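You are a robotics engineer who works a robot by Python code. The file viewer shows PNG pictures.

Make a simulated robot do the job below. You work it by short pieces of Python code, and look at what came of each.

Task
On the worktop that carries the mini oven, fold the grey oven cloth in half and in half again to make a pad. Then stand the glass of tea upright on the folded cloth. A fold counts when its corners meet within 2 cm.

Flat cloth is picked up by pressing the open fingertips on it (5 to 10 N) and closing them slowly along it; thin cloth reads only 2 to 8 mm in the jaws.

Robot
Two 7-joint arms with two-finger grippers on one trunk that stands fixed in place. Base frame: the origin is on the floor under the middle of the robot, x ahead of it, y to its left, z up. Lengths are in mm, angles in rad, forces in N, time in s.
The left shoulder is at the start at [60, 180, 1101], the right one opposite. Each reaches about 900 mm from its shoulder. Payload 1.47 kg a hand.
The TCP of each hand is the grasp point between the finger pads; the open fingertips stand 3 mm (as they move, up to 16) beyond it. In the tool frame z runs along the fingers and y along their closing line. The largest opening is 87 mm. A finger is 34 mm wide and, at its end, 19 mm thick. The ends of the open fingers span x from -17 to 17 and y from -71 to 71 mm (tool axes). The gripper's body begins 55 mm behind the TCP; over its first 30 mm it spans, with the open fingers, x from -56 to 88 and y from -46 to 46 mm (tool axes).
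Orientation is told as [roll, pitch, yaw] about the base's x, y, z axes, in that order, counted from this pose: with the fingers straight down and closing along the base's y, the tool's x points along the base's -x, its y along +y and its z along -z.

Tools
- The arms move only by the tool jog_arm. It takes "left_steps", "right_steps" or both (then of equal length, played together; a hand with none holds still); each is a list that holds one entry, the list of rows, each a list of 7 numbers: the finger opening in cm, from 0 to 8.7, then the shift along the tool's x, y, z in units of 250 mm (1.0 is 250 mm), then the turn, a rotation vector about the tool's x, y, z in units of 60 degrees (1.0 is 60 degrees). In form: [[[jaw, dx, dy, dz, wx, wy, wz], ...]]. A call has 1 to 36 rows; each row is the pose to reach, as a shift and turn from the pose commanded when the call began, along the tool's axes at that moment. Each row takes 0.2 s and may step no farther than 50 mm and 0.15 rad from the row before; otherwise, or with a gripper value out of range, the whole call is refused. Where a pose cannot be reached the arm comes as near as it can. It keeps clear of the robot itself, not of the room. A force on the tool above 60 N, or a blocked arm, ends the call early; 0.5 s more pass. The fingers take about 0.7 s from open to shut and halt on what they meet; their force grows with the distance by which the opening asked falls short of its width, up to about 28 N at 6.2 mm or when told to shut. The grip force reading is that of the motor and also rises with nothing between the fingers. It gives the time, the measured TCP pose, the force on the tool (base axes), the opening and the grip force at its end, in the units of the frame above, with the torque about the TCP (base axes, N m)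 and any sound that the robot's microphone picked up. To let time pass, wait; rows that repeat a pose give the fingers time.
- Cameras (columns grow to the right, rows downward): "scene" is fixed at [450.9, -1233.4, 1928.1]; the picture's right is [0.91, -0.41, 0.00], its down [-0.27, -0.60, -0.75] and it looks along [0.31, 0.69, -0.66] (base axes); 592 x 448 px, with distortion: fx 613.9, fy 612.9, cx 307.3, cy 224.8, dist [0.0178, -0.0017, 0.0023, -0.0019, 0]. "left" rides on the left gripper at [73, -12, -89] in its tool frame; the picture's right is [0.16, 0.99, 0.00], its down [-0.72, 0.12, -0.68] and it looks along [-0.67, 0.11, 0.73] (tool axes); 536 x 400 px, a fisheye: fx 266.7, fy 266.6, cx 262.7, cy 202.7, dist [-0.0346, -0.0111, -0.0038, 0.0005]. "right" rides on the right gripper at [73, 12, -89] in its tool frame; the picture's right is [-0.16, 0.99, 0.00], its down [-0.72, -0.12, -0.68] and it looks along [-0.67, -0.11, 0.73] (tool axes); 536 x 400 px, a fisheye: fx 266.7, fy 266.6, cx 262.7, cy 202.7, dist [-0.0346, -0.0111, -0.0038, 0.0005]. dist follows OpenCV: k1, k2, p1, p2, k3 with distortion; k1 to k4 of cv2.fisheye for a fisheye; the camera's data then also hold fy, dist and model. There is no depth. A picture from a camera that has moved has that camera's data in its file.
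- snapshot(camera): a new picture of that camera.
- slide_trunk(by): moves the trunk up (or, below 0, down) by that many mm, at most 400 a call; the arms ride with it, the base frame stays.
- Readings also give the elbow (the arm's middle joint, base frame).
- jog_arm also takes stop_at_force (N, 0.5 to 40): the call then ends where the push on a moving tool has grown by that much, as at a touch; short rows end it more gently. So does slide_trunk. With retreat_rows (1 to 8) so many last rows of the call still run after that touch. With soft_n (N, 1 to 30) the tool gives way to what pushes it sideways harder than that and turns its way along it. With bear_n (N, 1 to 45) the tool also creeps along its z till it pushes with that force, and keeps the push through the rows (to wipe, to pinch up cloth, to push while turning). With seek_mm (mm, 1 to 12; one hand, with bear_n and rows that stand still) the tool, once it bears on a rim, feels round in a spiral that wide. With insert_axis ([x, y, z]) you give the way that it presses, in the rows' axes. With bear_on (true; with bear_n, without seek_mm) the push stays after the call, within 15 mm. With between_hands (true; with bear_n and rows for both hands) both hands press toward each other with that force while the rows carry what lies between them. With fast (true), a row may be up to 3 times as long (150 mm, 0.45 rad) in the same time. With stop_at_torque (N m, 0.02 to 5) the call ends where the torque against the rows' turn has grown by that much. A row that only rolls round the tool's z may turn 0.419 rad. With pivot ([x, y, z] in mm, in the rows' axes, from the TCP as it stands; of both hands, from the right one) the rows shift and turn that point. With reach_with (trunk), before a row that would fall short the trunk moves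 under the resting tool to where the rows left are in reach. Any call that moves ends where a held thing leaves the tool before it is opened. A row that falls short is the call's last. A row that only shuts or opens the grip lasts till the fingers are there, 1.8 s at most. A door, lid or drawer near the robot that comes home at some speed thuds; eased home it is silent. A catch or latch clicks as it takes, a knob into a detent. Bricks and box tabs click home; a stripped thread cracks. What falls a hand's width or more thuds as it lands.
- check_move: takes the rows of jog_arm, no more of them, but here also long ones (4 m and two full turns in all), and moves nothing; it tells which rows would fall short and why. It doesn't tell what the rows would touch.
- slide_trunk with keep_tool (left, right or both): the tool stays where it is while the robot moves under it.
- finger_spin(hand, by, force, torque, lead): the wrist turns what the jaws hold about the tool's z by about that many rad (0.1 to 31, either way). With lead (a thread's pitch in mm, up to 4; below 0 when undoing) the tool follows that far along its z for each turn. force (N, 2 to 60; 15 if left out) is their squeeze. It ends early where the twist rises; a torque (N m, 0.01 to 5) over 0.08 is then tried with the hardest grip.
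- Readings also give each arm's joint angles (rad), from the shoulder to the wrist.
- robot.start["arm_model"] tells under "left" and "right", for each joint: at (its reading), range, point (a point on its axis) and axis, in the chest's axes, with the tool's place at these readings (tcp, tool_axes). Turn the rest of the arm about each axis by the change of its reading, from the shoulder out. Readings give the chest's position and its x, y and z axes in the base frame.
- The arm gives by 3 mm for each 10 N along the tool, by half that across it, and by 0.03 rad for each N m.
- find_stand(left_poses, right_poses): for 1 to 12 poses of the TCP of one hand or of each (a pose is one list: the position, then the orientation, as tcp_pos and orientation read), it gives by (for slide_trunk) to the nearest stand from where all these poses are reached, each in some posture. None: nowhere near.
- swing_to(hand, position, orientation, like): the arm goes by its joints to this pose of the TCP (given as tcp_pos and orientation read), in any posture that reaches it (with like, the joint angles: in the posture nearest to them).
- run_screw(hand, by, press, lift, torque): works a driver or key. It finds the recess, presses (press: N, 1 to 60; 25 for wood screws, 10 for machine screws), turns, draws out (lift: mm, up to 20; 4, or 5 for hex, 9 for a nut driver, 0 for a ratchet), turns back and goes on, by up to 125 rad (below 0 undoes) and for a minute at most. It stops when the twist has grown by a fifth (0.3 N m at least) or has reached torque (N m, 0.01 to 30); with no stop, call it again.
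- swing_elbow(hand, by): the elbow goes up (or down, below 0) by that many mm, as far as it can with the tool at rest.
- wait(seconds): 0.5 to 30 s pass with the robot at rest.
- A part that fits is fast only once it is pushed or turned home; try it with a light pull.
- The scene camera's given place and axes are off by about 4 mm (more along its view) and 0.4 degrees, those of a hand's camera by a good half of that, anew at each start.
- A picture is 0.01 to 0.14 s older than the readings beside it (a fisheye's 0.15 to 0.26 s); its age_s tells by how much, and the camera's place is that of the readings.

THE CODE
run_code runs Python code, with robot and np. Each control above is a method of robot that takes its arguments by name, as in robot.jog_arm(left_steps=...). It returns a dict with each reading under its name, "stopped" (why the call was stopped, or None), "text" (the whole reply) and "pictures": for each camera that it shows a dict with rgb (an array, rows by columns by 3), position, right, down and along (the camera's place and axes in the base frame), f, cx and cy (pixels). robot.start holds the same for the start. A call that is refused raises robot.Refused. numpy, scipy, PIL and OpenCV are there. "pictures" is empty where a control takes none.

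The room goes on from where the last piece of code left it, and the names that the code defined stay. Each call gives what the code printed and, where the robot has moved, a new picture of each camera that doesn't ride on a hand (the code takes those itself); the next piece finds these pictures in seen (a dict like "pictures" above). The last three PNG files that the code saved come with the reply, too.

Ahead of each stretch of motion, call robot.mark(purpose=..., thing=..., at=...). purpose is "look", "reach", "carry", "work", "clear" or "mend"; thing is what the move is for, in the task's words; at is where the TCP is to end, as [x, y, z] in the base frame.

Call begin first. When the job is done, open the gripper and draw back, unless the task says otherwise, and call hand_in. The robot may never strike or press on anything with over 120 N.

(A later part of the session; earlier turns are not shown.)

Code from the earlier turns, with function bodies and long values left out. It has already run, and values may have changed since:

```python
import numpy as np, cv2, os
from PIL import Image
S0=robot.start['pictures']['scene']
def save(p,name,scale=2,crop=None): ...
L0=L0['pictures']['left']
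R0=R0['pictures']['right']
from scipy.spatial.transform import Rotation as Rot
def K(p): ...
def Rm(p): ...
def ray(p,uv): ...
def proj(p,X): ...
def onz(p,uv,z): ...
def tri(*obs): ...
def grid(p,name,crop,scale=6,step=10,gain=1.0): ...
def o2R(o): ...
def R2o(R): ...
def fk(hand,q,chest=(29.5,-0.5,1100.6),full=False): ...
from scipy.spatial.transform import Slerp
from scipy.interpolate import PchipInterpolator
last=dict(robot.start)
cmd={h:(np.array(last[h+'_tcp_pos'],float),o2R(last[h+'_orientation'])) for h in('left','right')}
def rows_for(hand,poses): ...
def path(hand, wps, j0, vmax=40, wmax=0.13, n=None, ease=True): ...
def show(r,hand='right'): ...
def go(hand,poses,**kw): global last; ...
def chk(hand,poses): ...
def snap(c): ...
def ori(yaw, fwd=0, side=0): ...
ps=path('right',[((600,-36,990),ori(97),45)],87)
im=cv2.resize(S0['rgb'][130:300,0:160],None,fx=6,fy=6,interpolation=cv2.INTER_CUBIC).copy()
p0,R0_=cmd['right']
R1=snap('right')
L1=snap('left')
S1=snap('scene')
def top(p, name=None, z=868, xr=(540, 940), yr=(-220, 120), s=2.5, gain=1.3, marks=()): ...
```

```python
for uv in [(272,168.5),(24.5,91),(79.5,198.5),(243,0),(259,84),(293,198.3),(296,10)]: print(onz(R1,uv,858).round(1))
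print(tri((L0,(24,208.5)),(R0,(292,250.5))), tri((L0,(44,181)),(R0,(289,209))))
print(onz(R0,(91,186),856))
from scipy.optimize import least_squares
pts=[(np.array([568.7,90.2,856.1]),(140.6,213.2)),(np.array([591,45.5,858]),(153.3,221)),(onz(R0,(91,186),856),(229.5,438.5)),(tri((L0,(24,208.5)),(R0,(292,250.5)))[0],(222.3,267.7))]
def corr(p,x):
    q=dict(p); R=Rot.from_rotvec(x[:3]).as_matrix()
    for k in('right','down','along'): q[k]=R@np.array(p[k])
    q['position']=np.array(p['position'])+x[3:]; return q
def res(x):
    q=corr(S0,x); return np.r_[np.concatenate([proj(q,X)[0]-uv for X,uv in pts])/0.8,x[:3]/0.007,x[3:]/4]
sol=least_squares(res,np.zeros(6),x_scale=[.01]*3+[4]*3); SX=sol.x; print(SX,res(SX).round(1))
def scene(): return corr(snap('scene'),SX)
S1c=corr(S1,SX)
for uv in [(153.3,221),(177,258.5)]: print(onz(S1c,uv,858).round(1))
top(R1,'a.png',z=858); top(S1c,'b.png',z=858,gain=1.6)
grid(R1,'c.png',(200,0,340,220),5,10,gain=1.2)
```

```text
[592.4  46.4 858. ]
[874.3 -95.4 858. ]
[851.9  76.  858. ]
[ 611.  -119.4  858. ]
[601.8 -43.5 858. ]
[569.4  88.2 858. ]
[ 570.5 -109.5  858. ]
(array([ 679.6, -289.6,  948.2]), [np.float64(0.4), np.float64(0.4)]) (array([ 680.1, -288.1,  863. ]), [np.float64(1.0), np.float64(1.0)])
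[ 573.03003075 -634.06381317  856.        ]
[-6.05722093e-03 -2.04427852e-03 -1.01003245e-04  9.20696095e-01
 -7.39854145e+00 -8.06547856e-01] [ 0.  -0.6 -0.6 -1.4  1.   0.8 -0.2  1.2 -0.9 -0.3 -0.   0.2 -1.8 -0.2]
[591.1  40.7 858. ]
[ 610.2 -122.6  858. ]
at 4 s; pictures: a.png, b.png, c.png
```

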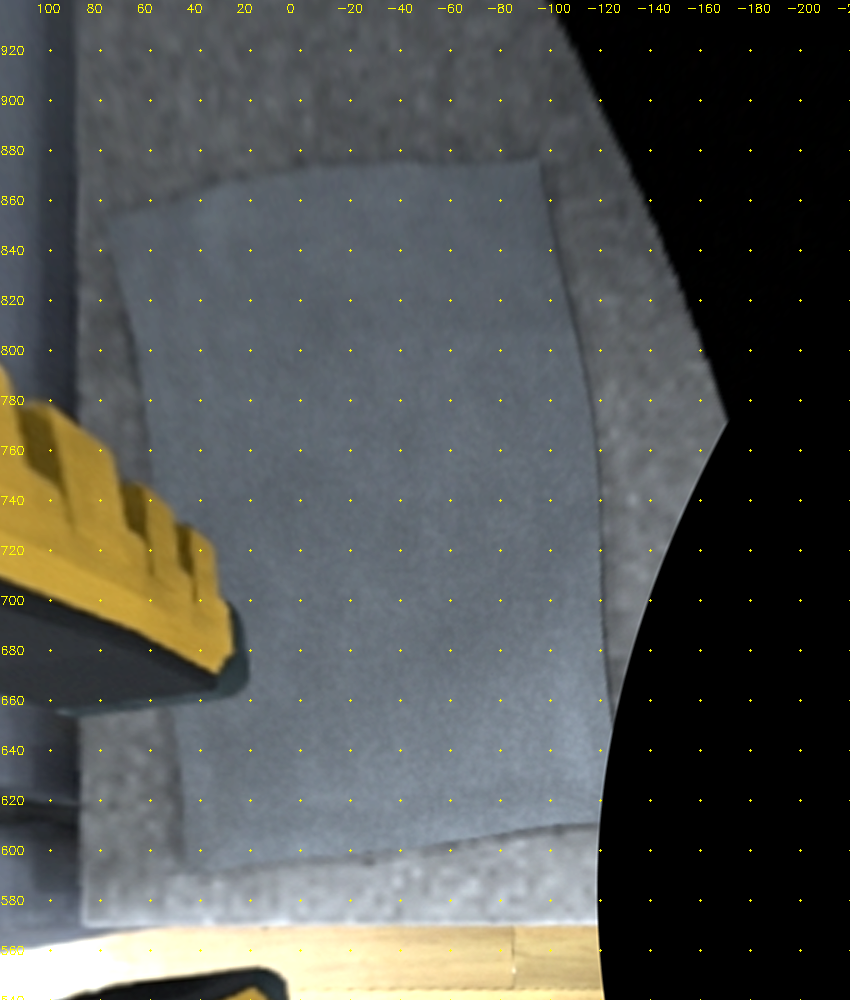

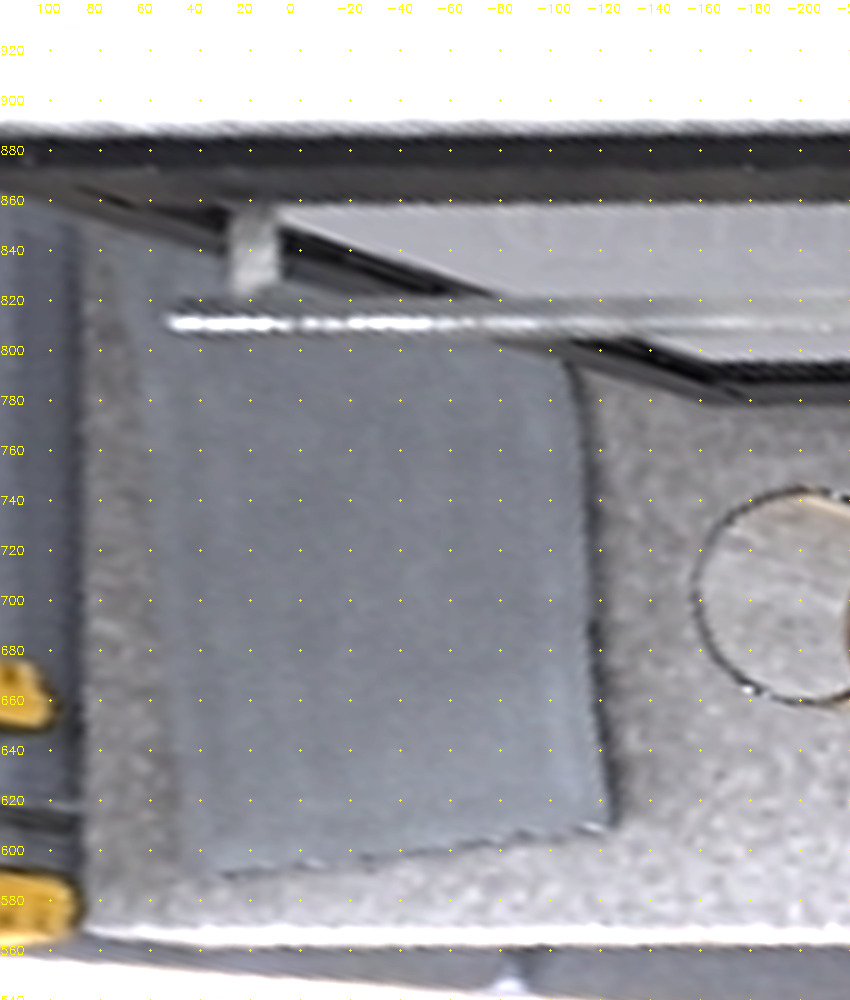

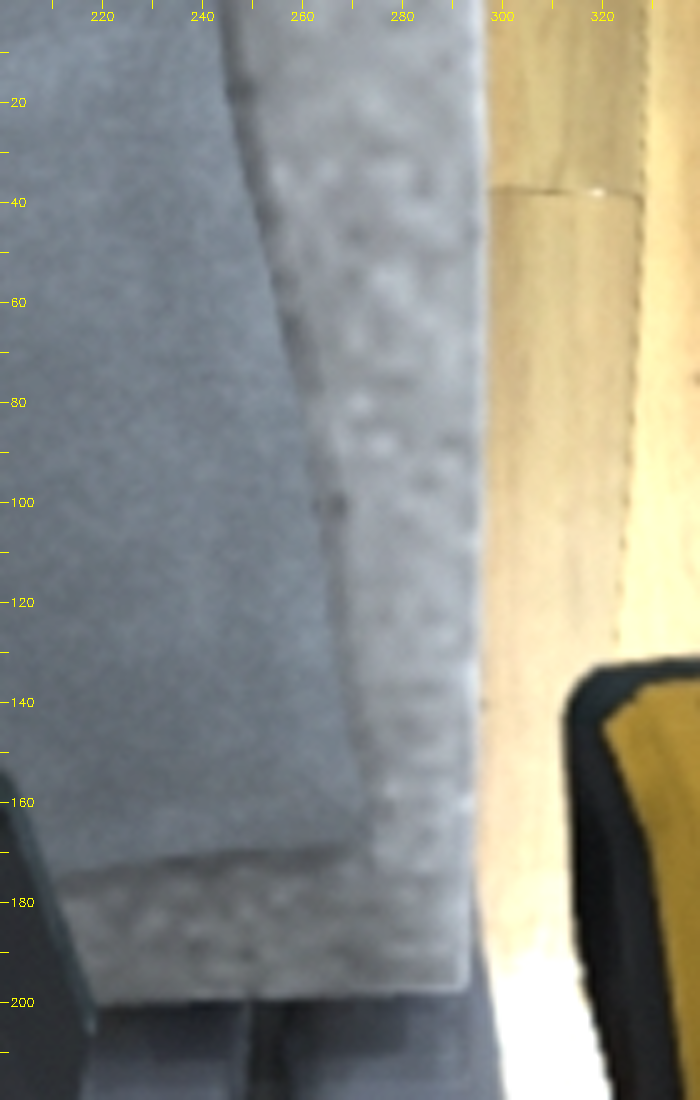

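```python
az=np.radians(6.3); u=np.array([np.cos(az),np.sin(az),0])
E=np.array([601,-39,0.]); G=E+24*u
robot.mark(purpose='reach',thing='grey oven cloth',at=[G[0],G[1],872])
r=go('right',path('right',[((G[0],G[1],882),ori(96.3),34)],45,vmax=30))
R2=snap('right'); S2=scene()
grid(R2,'a.png',(0,0,536,400),2,20,gain=1.2)
top(R2,'b.png',z=858,xr=(540,760),yr=(-140,100),s=4,marks=[E,G])
grid(S2,'c.png',(120,170,260,290),7,10,gain=1.4)
```

```text
stopped None t 5.8 pos [623.8, -36.2, 881.7] ori [0.002, 0.001, 1.687] F [-0.3, -0.1, 0.0] T [-0.02, -0.01, -0.02] gap 35.3 grip 4.6 q [-0.115, 1.035, 0.168, 1.405, -0.641, 0.897, -1.025] elbow [388.7, -190.5, 1262.1] chest [29.0, -0.5, 1100.6]
at 6 s; pictures: scene, a.png, b.png, c.png
```

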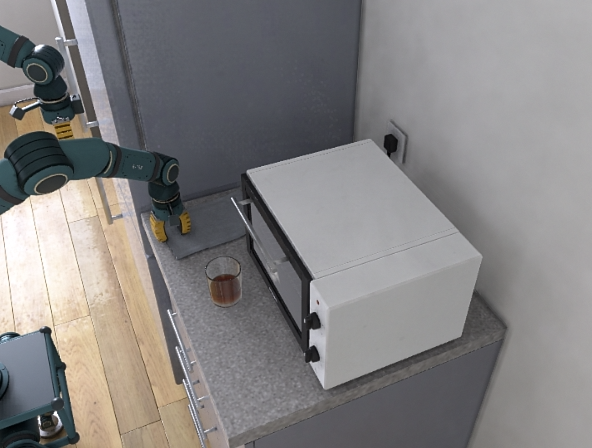

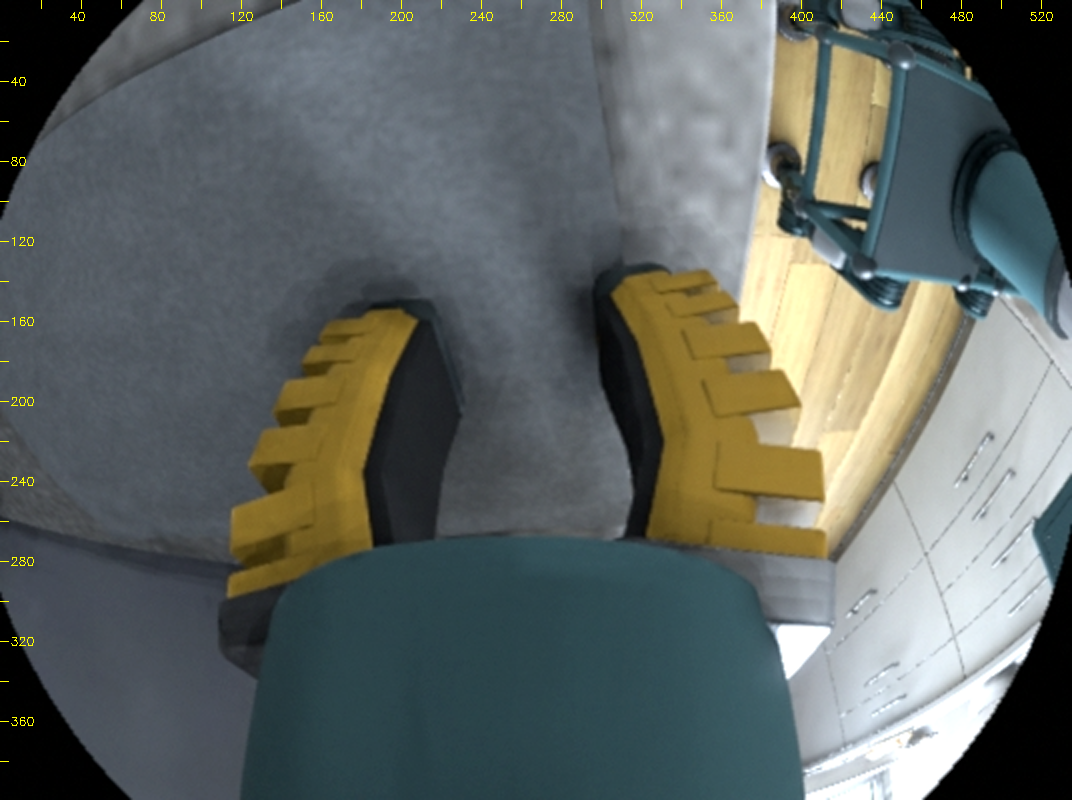

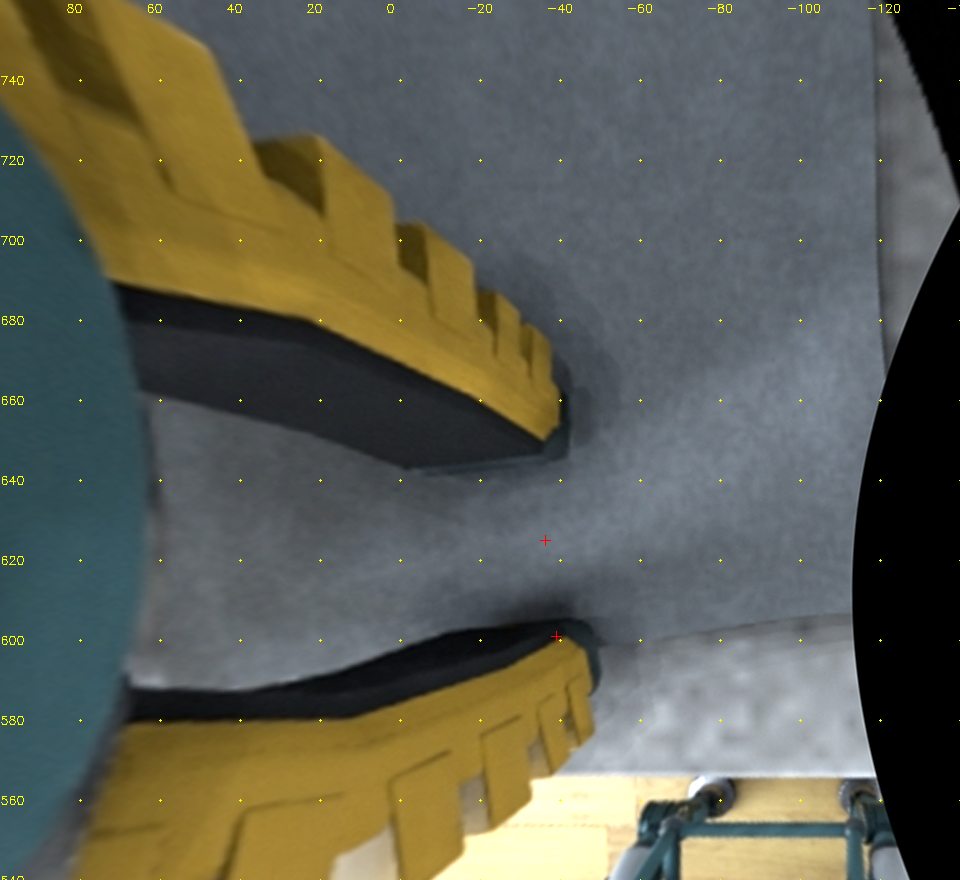

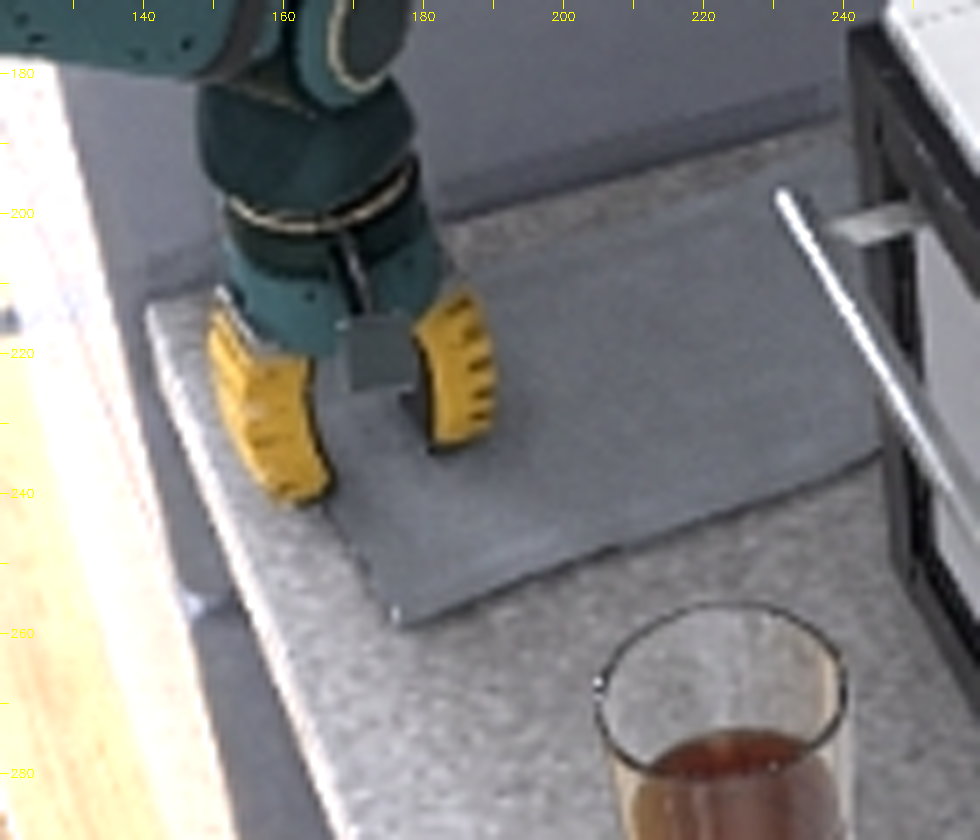

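```python
def tool_pt(p,uv,rd,x=17,hand='right'):
    o,v=ray(p,uv); P=np.array(rd[0]); R=o2R(rd[1])
    o=R.T@(o-P); v=R.T@v
    return (o+v*(x-o[0])/v[0]).round(1)
rd2=(last['right_tcp_pos'],last['right_orientation'])
for uv in [(208,160),(183,235),(186,270),(214,151),(200,149),(180,153),(304,146),(331,220),(323,268),(297,141),(305,133),(330,132),(353,135)]: print(uv,tool_pt(R2,uv,rd2))
rd0=(robot.start['right_tcp_pos'],robot.start['right_orientation'])
for uv in [(393,145),(400,140),(415,141),(430,150),(335,255),(133,182),(125,177),(104,190),(180,268)]: print(uv,tool_pt(R0,uv,rd0))
grid(R2,'a.png',(140,110,400,260),4,10,gain=1.5)
```

```text
(208, 160) [ 17.  -18.2  -0. ]
(183, 235) [ 17.  -20.  -39.5]
(186, 270) [ 17.  -16.5 -52.2]
(214, 151) [ 17.  -16.6   6.5]
(200, 149) [ 17.  -23.8  10.4]
(180, 153) [ 17.  -33.5  10.1]
(304, 146) [17.  20.7  0.5]
(331, 220) [ 17.   23.4 -39.7]
(323, 268) [ 17.   18.9 -55. ]
(297, 141) [17.  18.4  5.1]
(305, 133) [17.  22.5 11.1]
(330, 132) [17.  33.2  9.8]
(353, 135) [17.  42.3  5.5]
(393, 145) [17.  57.4 -0.3]
(400, 140) [17.  62.6  3.4]
(415, 141) [17.  69.8  1.9]
(430, 150) [17.  73.8 -5.8]
(335, 255) [ 17.   21.4 -49.7]
(133, 182) [ 17.  -56.9  -2.6]
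(125, 177) [ 17.  -64.4   3.1]
(104, 190) [ 17.  -74.4  -4.4]
(180, 268) [ 17.  -21.4 -49.7]
at 6 s; pictures: a.png
```

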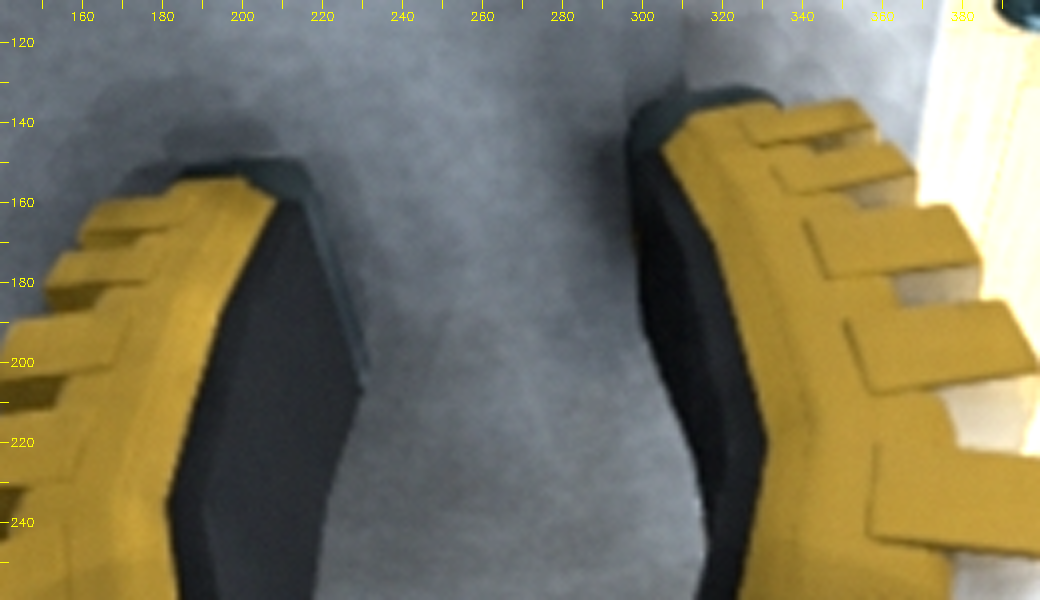

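```python
p0,Rc=cmd['right']; Gp=p0+3*u
robot.mark(purpose='reach',thing='grey oven cloth',at=[Gp[0],Gp[1],871])
poses=[(Gp+[0,0,-3],Rc,34),(Gp+[0,0,-6],Rc,34)]+[(Gp+[0,0,-6],Rc,34)]*6+[(Gp+[0,0,-6],Rc,j) for j in np.linspace(30.5,0,10)]+[(Gp+[0,0,-6],Rc,0)]*2
r=go('right',poses,bear_n=7)
R3=snap('right'); S3=scene()
grid(R3,'a.png',(0,0,536,400),2,20,gain=1.3)
grid(S3,'c.png',(120,170,260,290),7,10,gain=1.4)
```

```text
t: 8.8
left_tcp_pos: [444.5, 136.8, 1102.2]
left_orientation: [-0.001, 0.0, -0.001]
left_force: [-0.4, 0.1, 0.4]
left_mean force: [-0.16, 0.13, 0.01]
left_torque: [0.03, 0.01, 0.02]
left_finger_gap: 86.8
left_gripper_force: 0.1
left_joint angles: [-0.267, 0.211, 0.003, 2.035, -0.396, 1.03, 0.501]
left_elbow: [168.8, 269.1, 1437.0]
right_tcp_pos: [628.0, -34.5, 878.4]
right_orientation: [-0.006, 0.002, 1.683]
right_force: [0.1, -1.2, 2.7]
right_mean force: [-1.19, -0.55, 7.42]
right_torque: [-0.02, -0.07, 0.0]
right_finger_gap: 28.6
right_gripper_force: 4.9
right_joint angles: [-0.117, 1.044, 0.162, 1.395, -0.644, 0.89, -1.021]
right_elbow: [388.3, -189.6, 1257.7]
right joints allow a turn about the tool's z of: [5.061, -2.269]
trunk travel left (down, up): [-100.0, 130.0]
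chest position: [28.9, -0.5, 1100.6]
chest axes: [[1.0, 0.0, 0.0001], [0.0, 1.0, 0.0], [-0.0001, 0.0, 1.0]]
stopped in row 10 (right hand): the held thing left the tool; the commanded pose is now the measured one
at 9 s; pictures: scene, a.png, c.png
```

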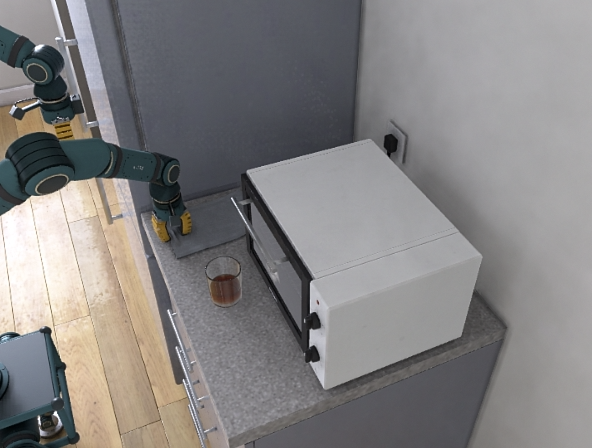

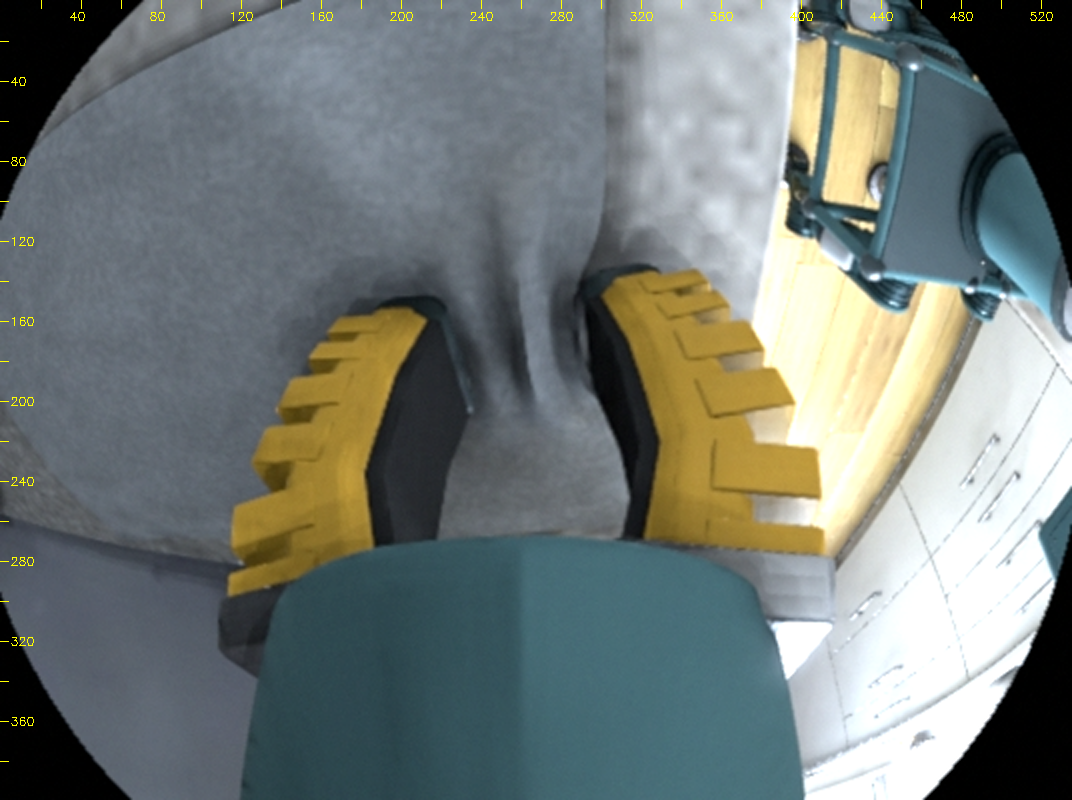

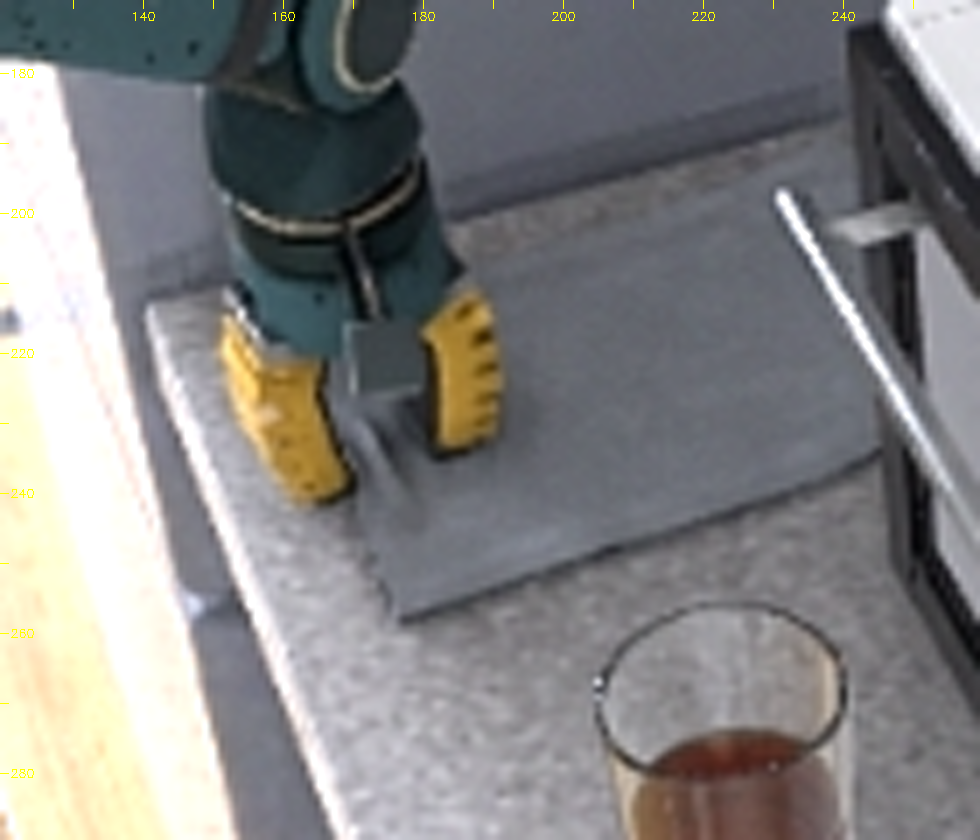

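```python
p0,Rc=cmd['right']
poses=[(p0,Rc,j) for j in np.linspace(24,0,8)]+[(p0,Rc,0)]*2
r=go('right',poses,bear_n=7)
R3=snap('right'); S3=scene()
grid(R3,'a.png',(0,0,536,400),2,20,gain=1.3)
grid(S3,'c.png',(120,170,260,290),7,10,gain=1.4)
```

```text
t: 11.9
left_tcp_pos: [444.2, 136.8, 1102.3]
left_orientation: [-0.001, 0.0, -0.001]
left_force: [-0.1, -0.9, -0.1]
left_mean force: [-0.15, -0.02, 0.02]
left_torque: [0.01, 0.01, -0.01]
left_finger_gap: 86.8
left_gripper_force: 0.1
left_joint angles: [-0.267, 0.211, 0.003, 2.035, -0.396, 1.03, 0.501]
left_elbow: [168.8, 269.1, 1437.0]
right_tcp_pos: [628.4, -34.2, 878.3]
right_orientation: [-0.008, -0.002, 1.683]
right_force: [1.7, 0.3, 7.3]
right_mean force: [1.11, 0.1, 7.1]
right_torque: [-0.02, -0.03, 0.0]
right_finger_gap: 0.1
right_gripper_force: 23.7
right_joint angles: [-0.117, 1.047, 0.164, 1.389, -0.641, 0.89, -1.025]
right_elbow: [392.7, -188.2, 1253.8]
right joints allow a turn about the tool's z of: [5.061, -2.269]
trunk travel left (down, up): [-100.0, 130.0]
chest position: [28.6, -0.4, 1100.6]
chest axes: [[1.0, 0.0, 0.0004], [0.0, 1.0, -0.0001], [-0.0004, 0.0001, 1.0]]
at 12 s; pictures: scene, a.png, c.png
```

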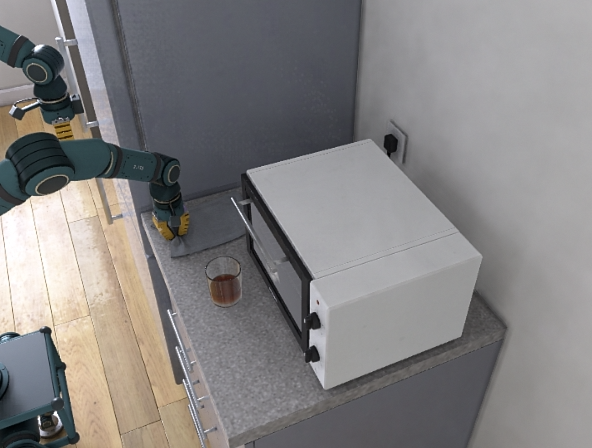

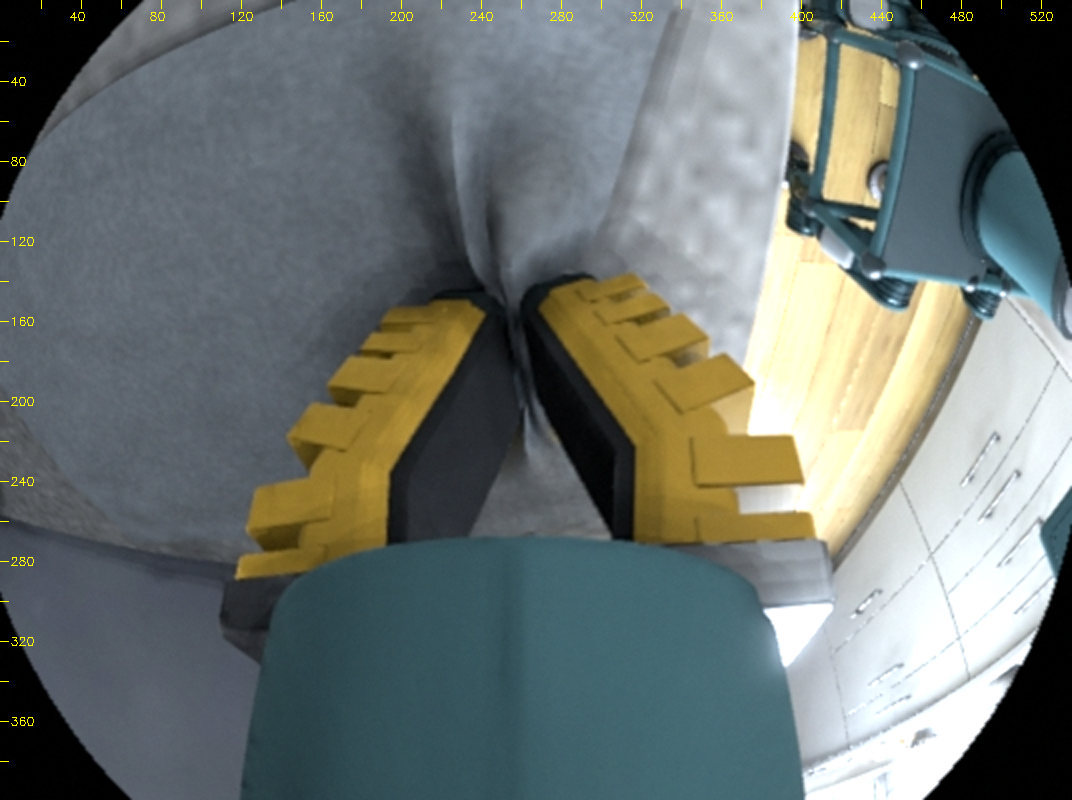

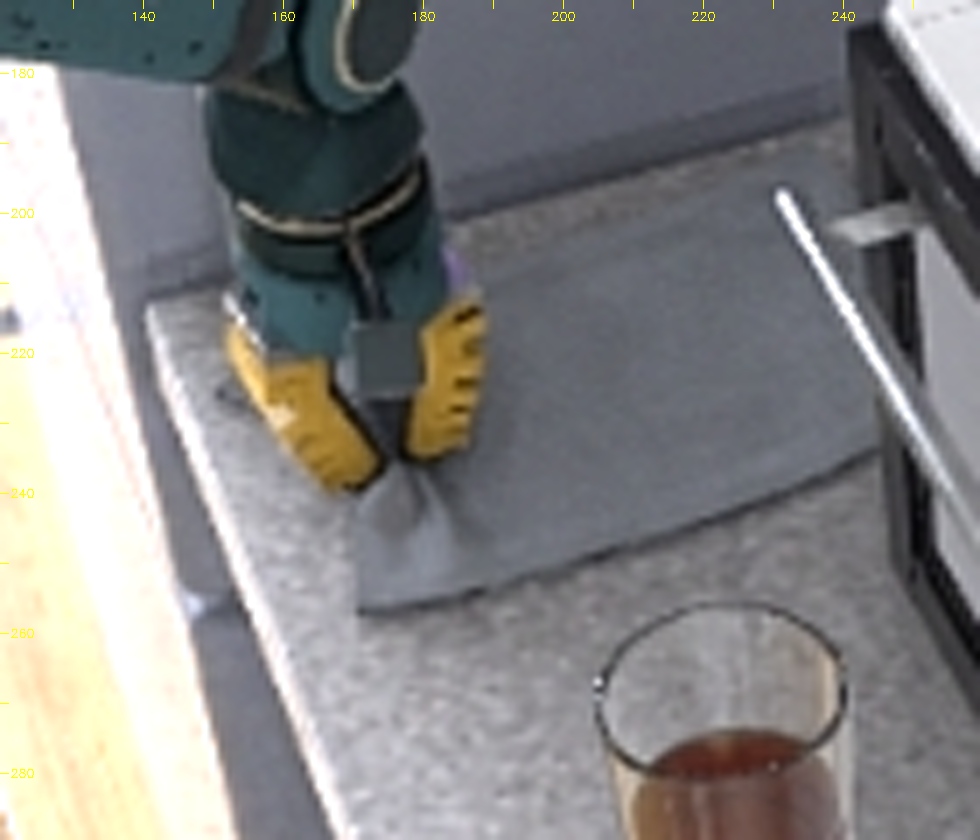

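```python
p0,Rc=cmd['right']; Rc=ori(96.3)
T1=p0-55*u+[0,0,55]
robot.mark(purpose='work',thing='grey oven cloth',at=T1.tolist())
r=go('right',path('right',[(p0-6*u+[0,0,18],Rc,0),(T1,Rc,0)],0,vmax=14))
R4=snap('right'); S4=scene(); L4=snap('left')
grid(R4,'a.png',(0,0,536,400),2,20,gain=1.3)
grid(S4,'b.png',(110,160,260,290),7,10,gain=1.4)
grid(L4,'c.png',(0,90,260,330),4,10,gain=1.3)
```

```text
stopped None t 14.1 pos [572.9, -40.2, 931.0] ori [0.008, 0.005, 1.683] F [-0.3, -0.2, -0.6] T [-0.03, 0.0, -0.03] gap 0.1 grip 21.6 q [-0.143, 0.848, 0.173, 1.637, -0.628, 0.874, -0.955] elbow [356.6, -209.6, 1317.0] chest [29.0, -0.5, 1100.6]
at 14 s; pictures: scene, a.png, b.png, c.png
```

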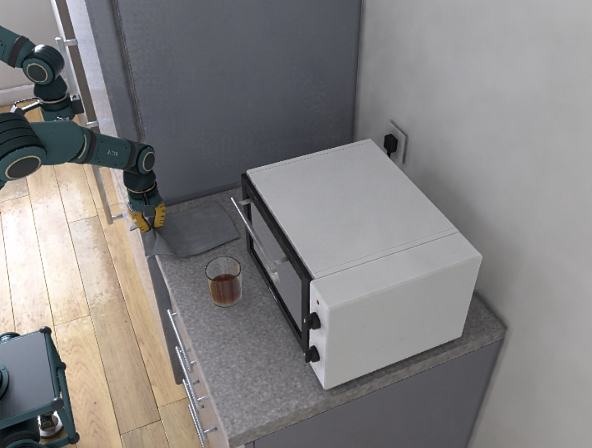

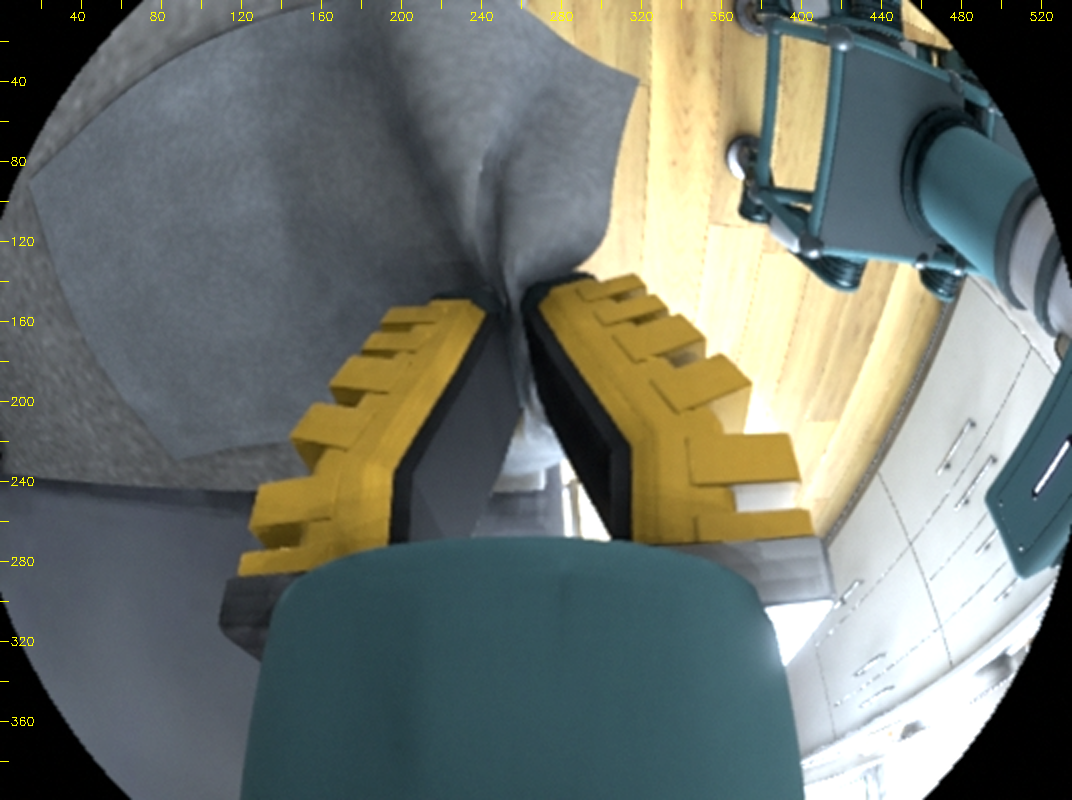

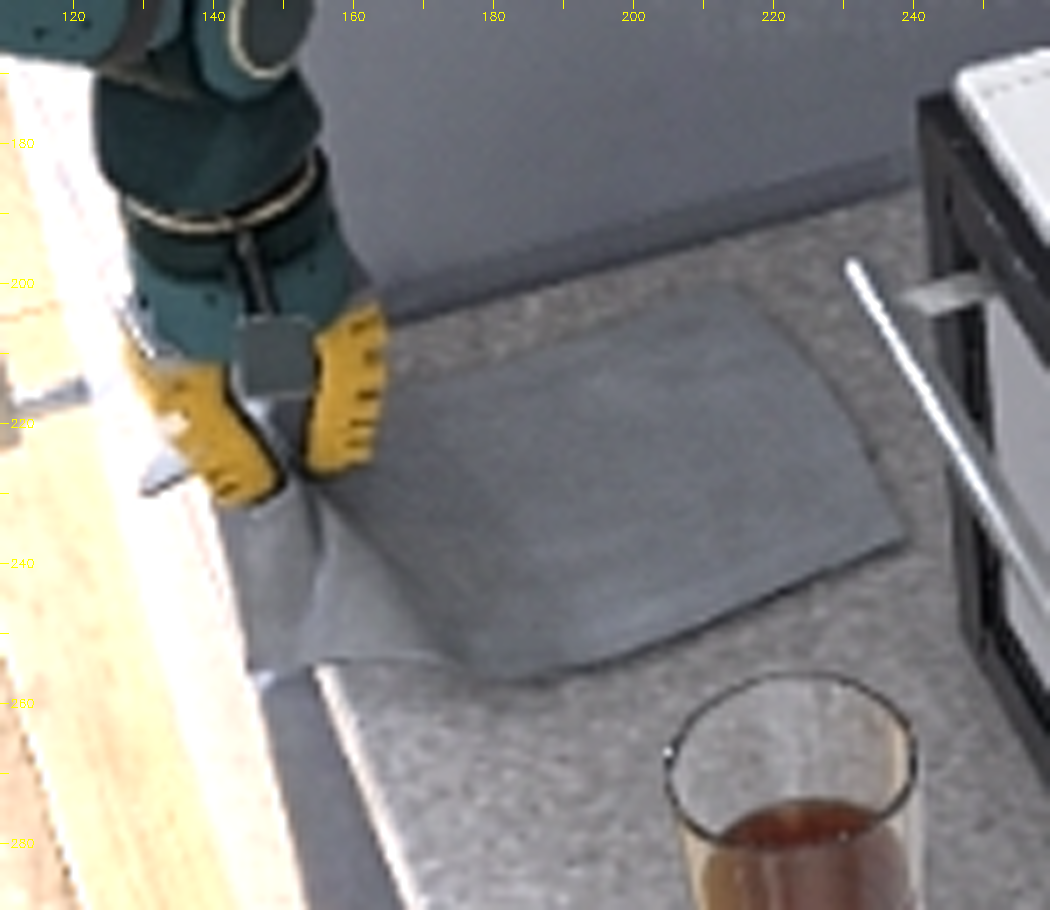

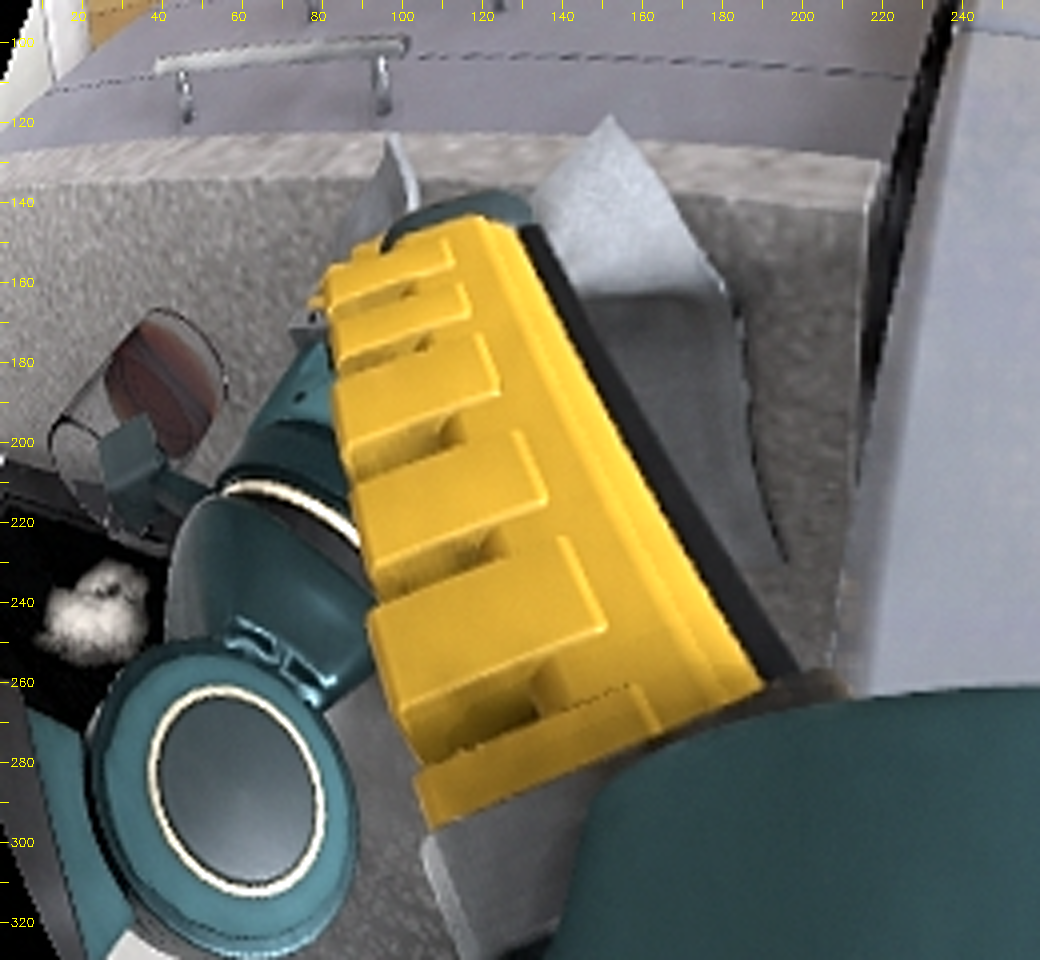

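```python
print('near right',tri((R4,(319,39)),(L4,(97,123)),(S4,(144.5,255))))
print('near left',tri((L4,(152,118)),(S4,(129.5,230))))
print('far left',tri((R4,(87.5,228.5)),(L4,(196.5,231))), onz(R4,(87.5,228.5),860),onz(S4,(213,200),860))
print('far right',tri((R4,(15,90)),(S4,(239,236))),onz(R4,(15,90),860),onz(S4,(239,236),860))
print('worktop front', tri((R1,(296,10)),(R2,(386,10))))
# worktop height from texture matching between two hand views
def ncc(pa,pb,z,xr,yr):
    a=cv2.cvtColor(top(pa,z=z,xr=xr,yr=yr,s=2,gain=1)[:],cv2.COLOR_RGB2GRAY)
    return a
def plane(p,z,xr,yr,s=2):
    xs=np.arange(xr[1],xr[0],-1/s); ys=np.arange(yr[1],yr[0],-1/s)
    Y,X=np.meshgrid(ys,xs); P=np.stack([X.ravel(),Y.ravel(),np.full(X.size,z,float)],1)
    uv=proj(p,P).astype(np.float32).reshape(X.shape+(2,))
    return cv2.remap(cv2.cvtColor(p['rgb'],cv2.COLOR_RGB2GRAY).astype(np.float32),uv[...,0],uv[...,1],cv2.INTER_CUBIC)
for z in range(852,870,2):
    print(z,[round(onz(p,uv,z)[0],1) for p,uv in [(R1,(296,10)),(R2,(386,10)),(R3,(398,10))]])
top(R4,'a.png',z=860,xr=(520,820),yr=(-180,110),s=3); top(S4,'b.png',z=860,xr=(520,820),yr=(-180,110),s=3,gain=1.6)
```

```text
near right (array([539.1, -95.9, 874.5]), [np.float64(0.7), np.float64(0.5), np.float64(0.4)])
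near left (array([524.8,   2.6, 881.7]), [np.float64(0.0), np.float64(0.0)])
far left (array([767.9,  60.7, 860.9]), [np.float64(1.3), np.float64(1.3)]) [771.05264333  62.75178464 860.        ] [760.97413283  58.36003928 860.        ]
far right (array([ 776.2, -113.7,  866.2]), [np.float64(1.9), np.float64(1.9)]) [ 787.37118421 -112.59899875  860.        ] [ 776.69029073 -109.45062105  860.        ]
worktop front (array([ 572.3, -111.4,  870.9]), [np.float64(1.7), np.float64(1.7)])
852 [np.float64(569.8), np.float64(563.8), np.float64(564.2)]
854 [np.float64(570.0), np.float64(564.7), np.float64(565.2)]
856 [np.float64(570.3), np.float64(565.6), np.float64(566.2)]
858 [np.float64(570.5), np.float64(566.6), np.float64(567.2)]
860 [np.float64(570.8), np.float64(567.5), np.float64(568.2)]
862 [np.float64(571.0), np.float64(568.4), np.float64(569.2)]
864 [np.float64(571.2), np.float64(569.4), np.float64(570.3)]
866 [np.float64(571.5), np.float64(570.3), np.float64(571.3)]
868 [np.float64(571.7), np.float64(571.3), np.float64(572.3)]
at 14 s; pictures: a.png, b.png
```

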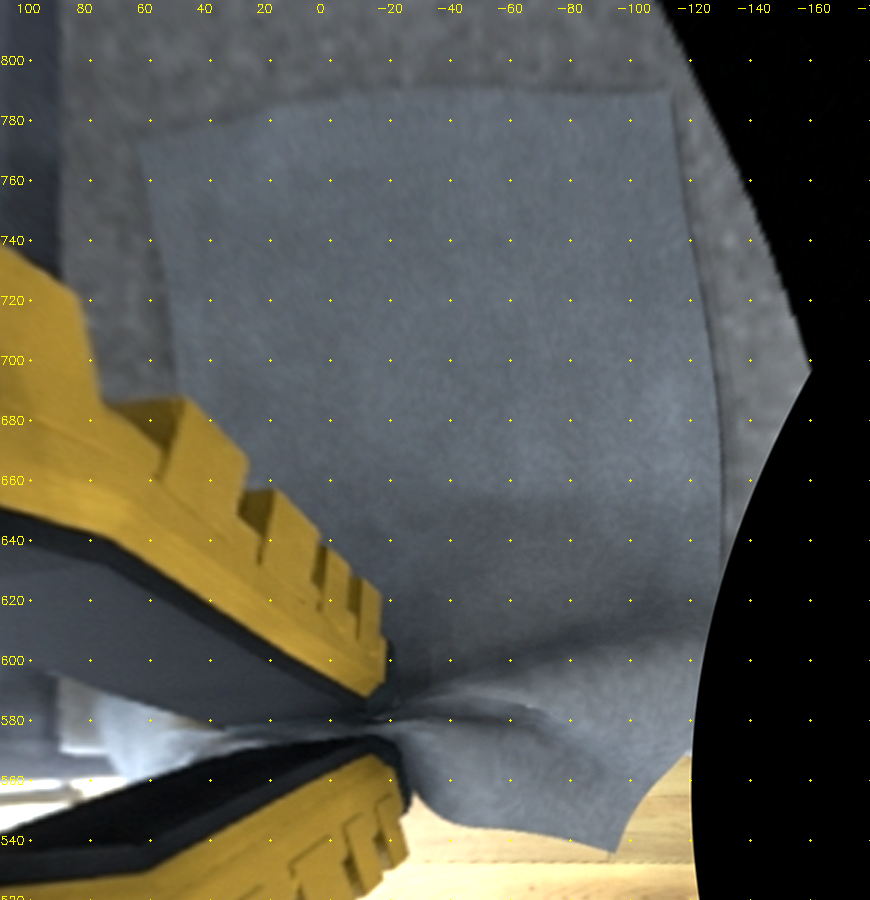

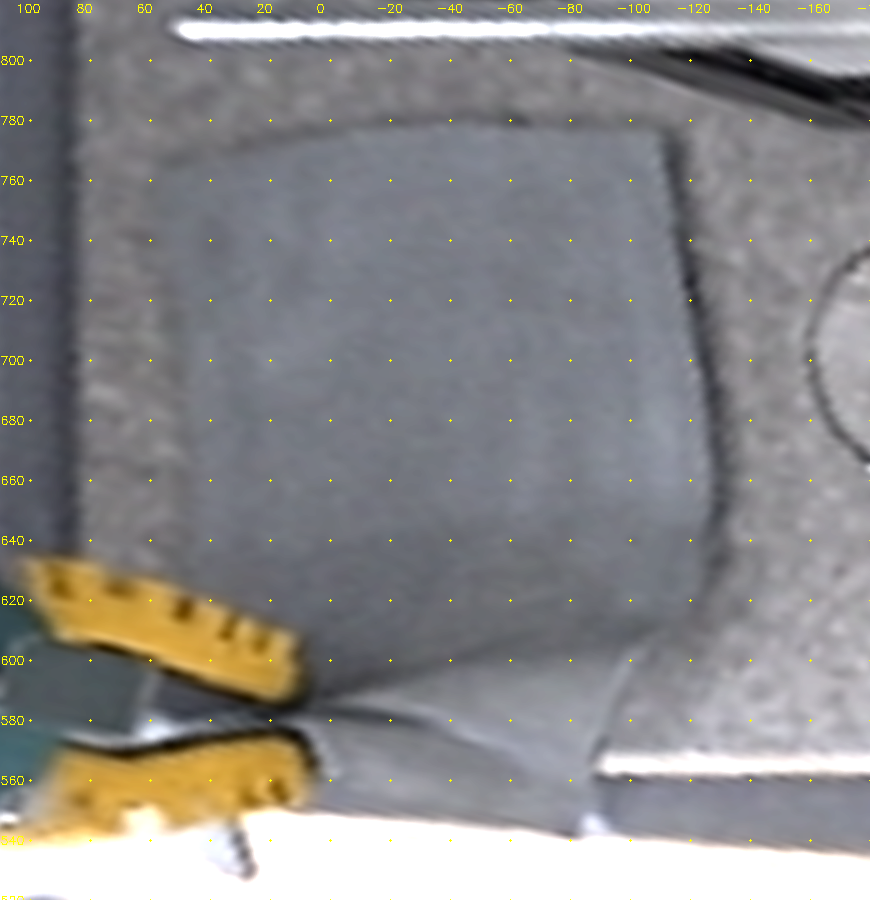

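```python
T2=np.array([580,-39.5,995.])
robot.mark(purpose='work',thing='grey oven cloth',at=T2.tolist())
r=go('right',path('right',[(T2,ori(96.3),0)],0,vmax=14))
def look(tag=None,sc=(110,150,260,290),lc=(0,90,260,330)):
    R=snap('right'); S=scene(); L=snap('left')
    grid(R,'a.png',(0,0,536,400),2,20,gain=1.3)
    grid(S,'b.png',sc,7,10,gain=1.4)
    grid(L,'c.png',lc,4,10,gain=1.3)
    return R,S,L
R5,S5,L5=look()
```

```text
stopped None t 16.3 pos [578.0, -39.8, 992.5] ori [0.008, 0.003, 1.683] F [0.3, 0.2, -0.9] T [-0.04, 0.01, 0.02] gap 0.1 grip 22.0 q [-0.157, 0.771, 0.211, 1.583, -0.576, 1.009, -0.998] elbow [333.6, -211.8, 1338.4] chest [29.0, -0.5, 1100.6]
at 17 s; pictures: scene, a.png, b.png, c.png
```

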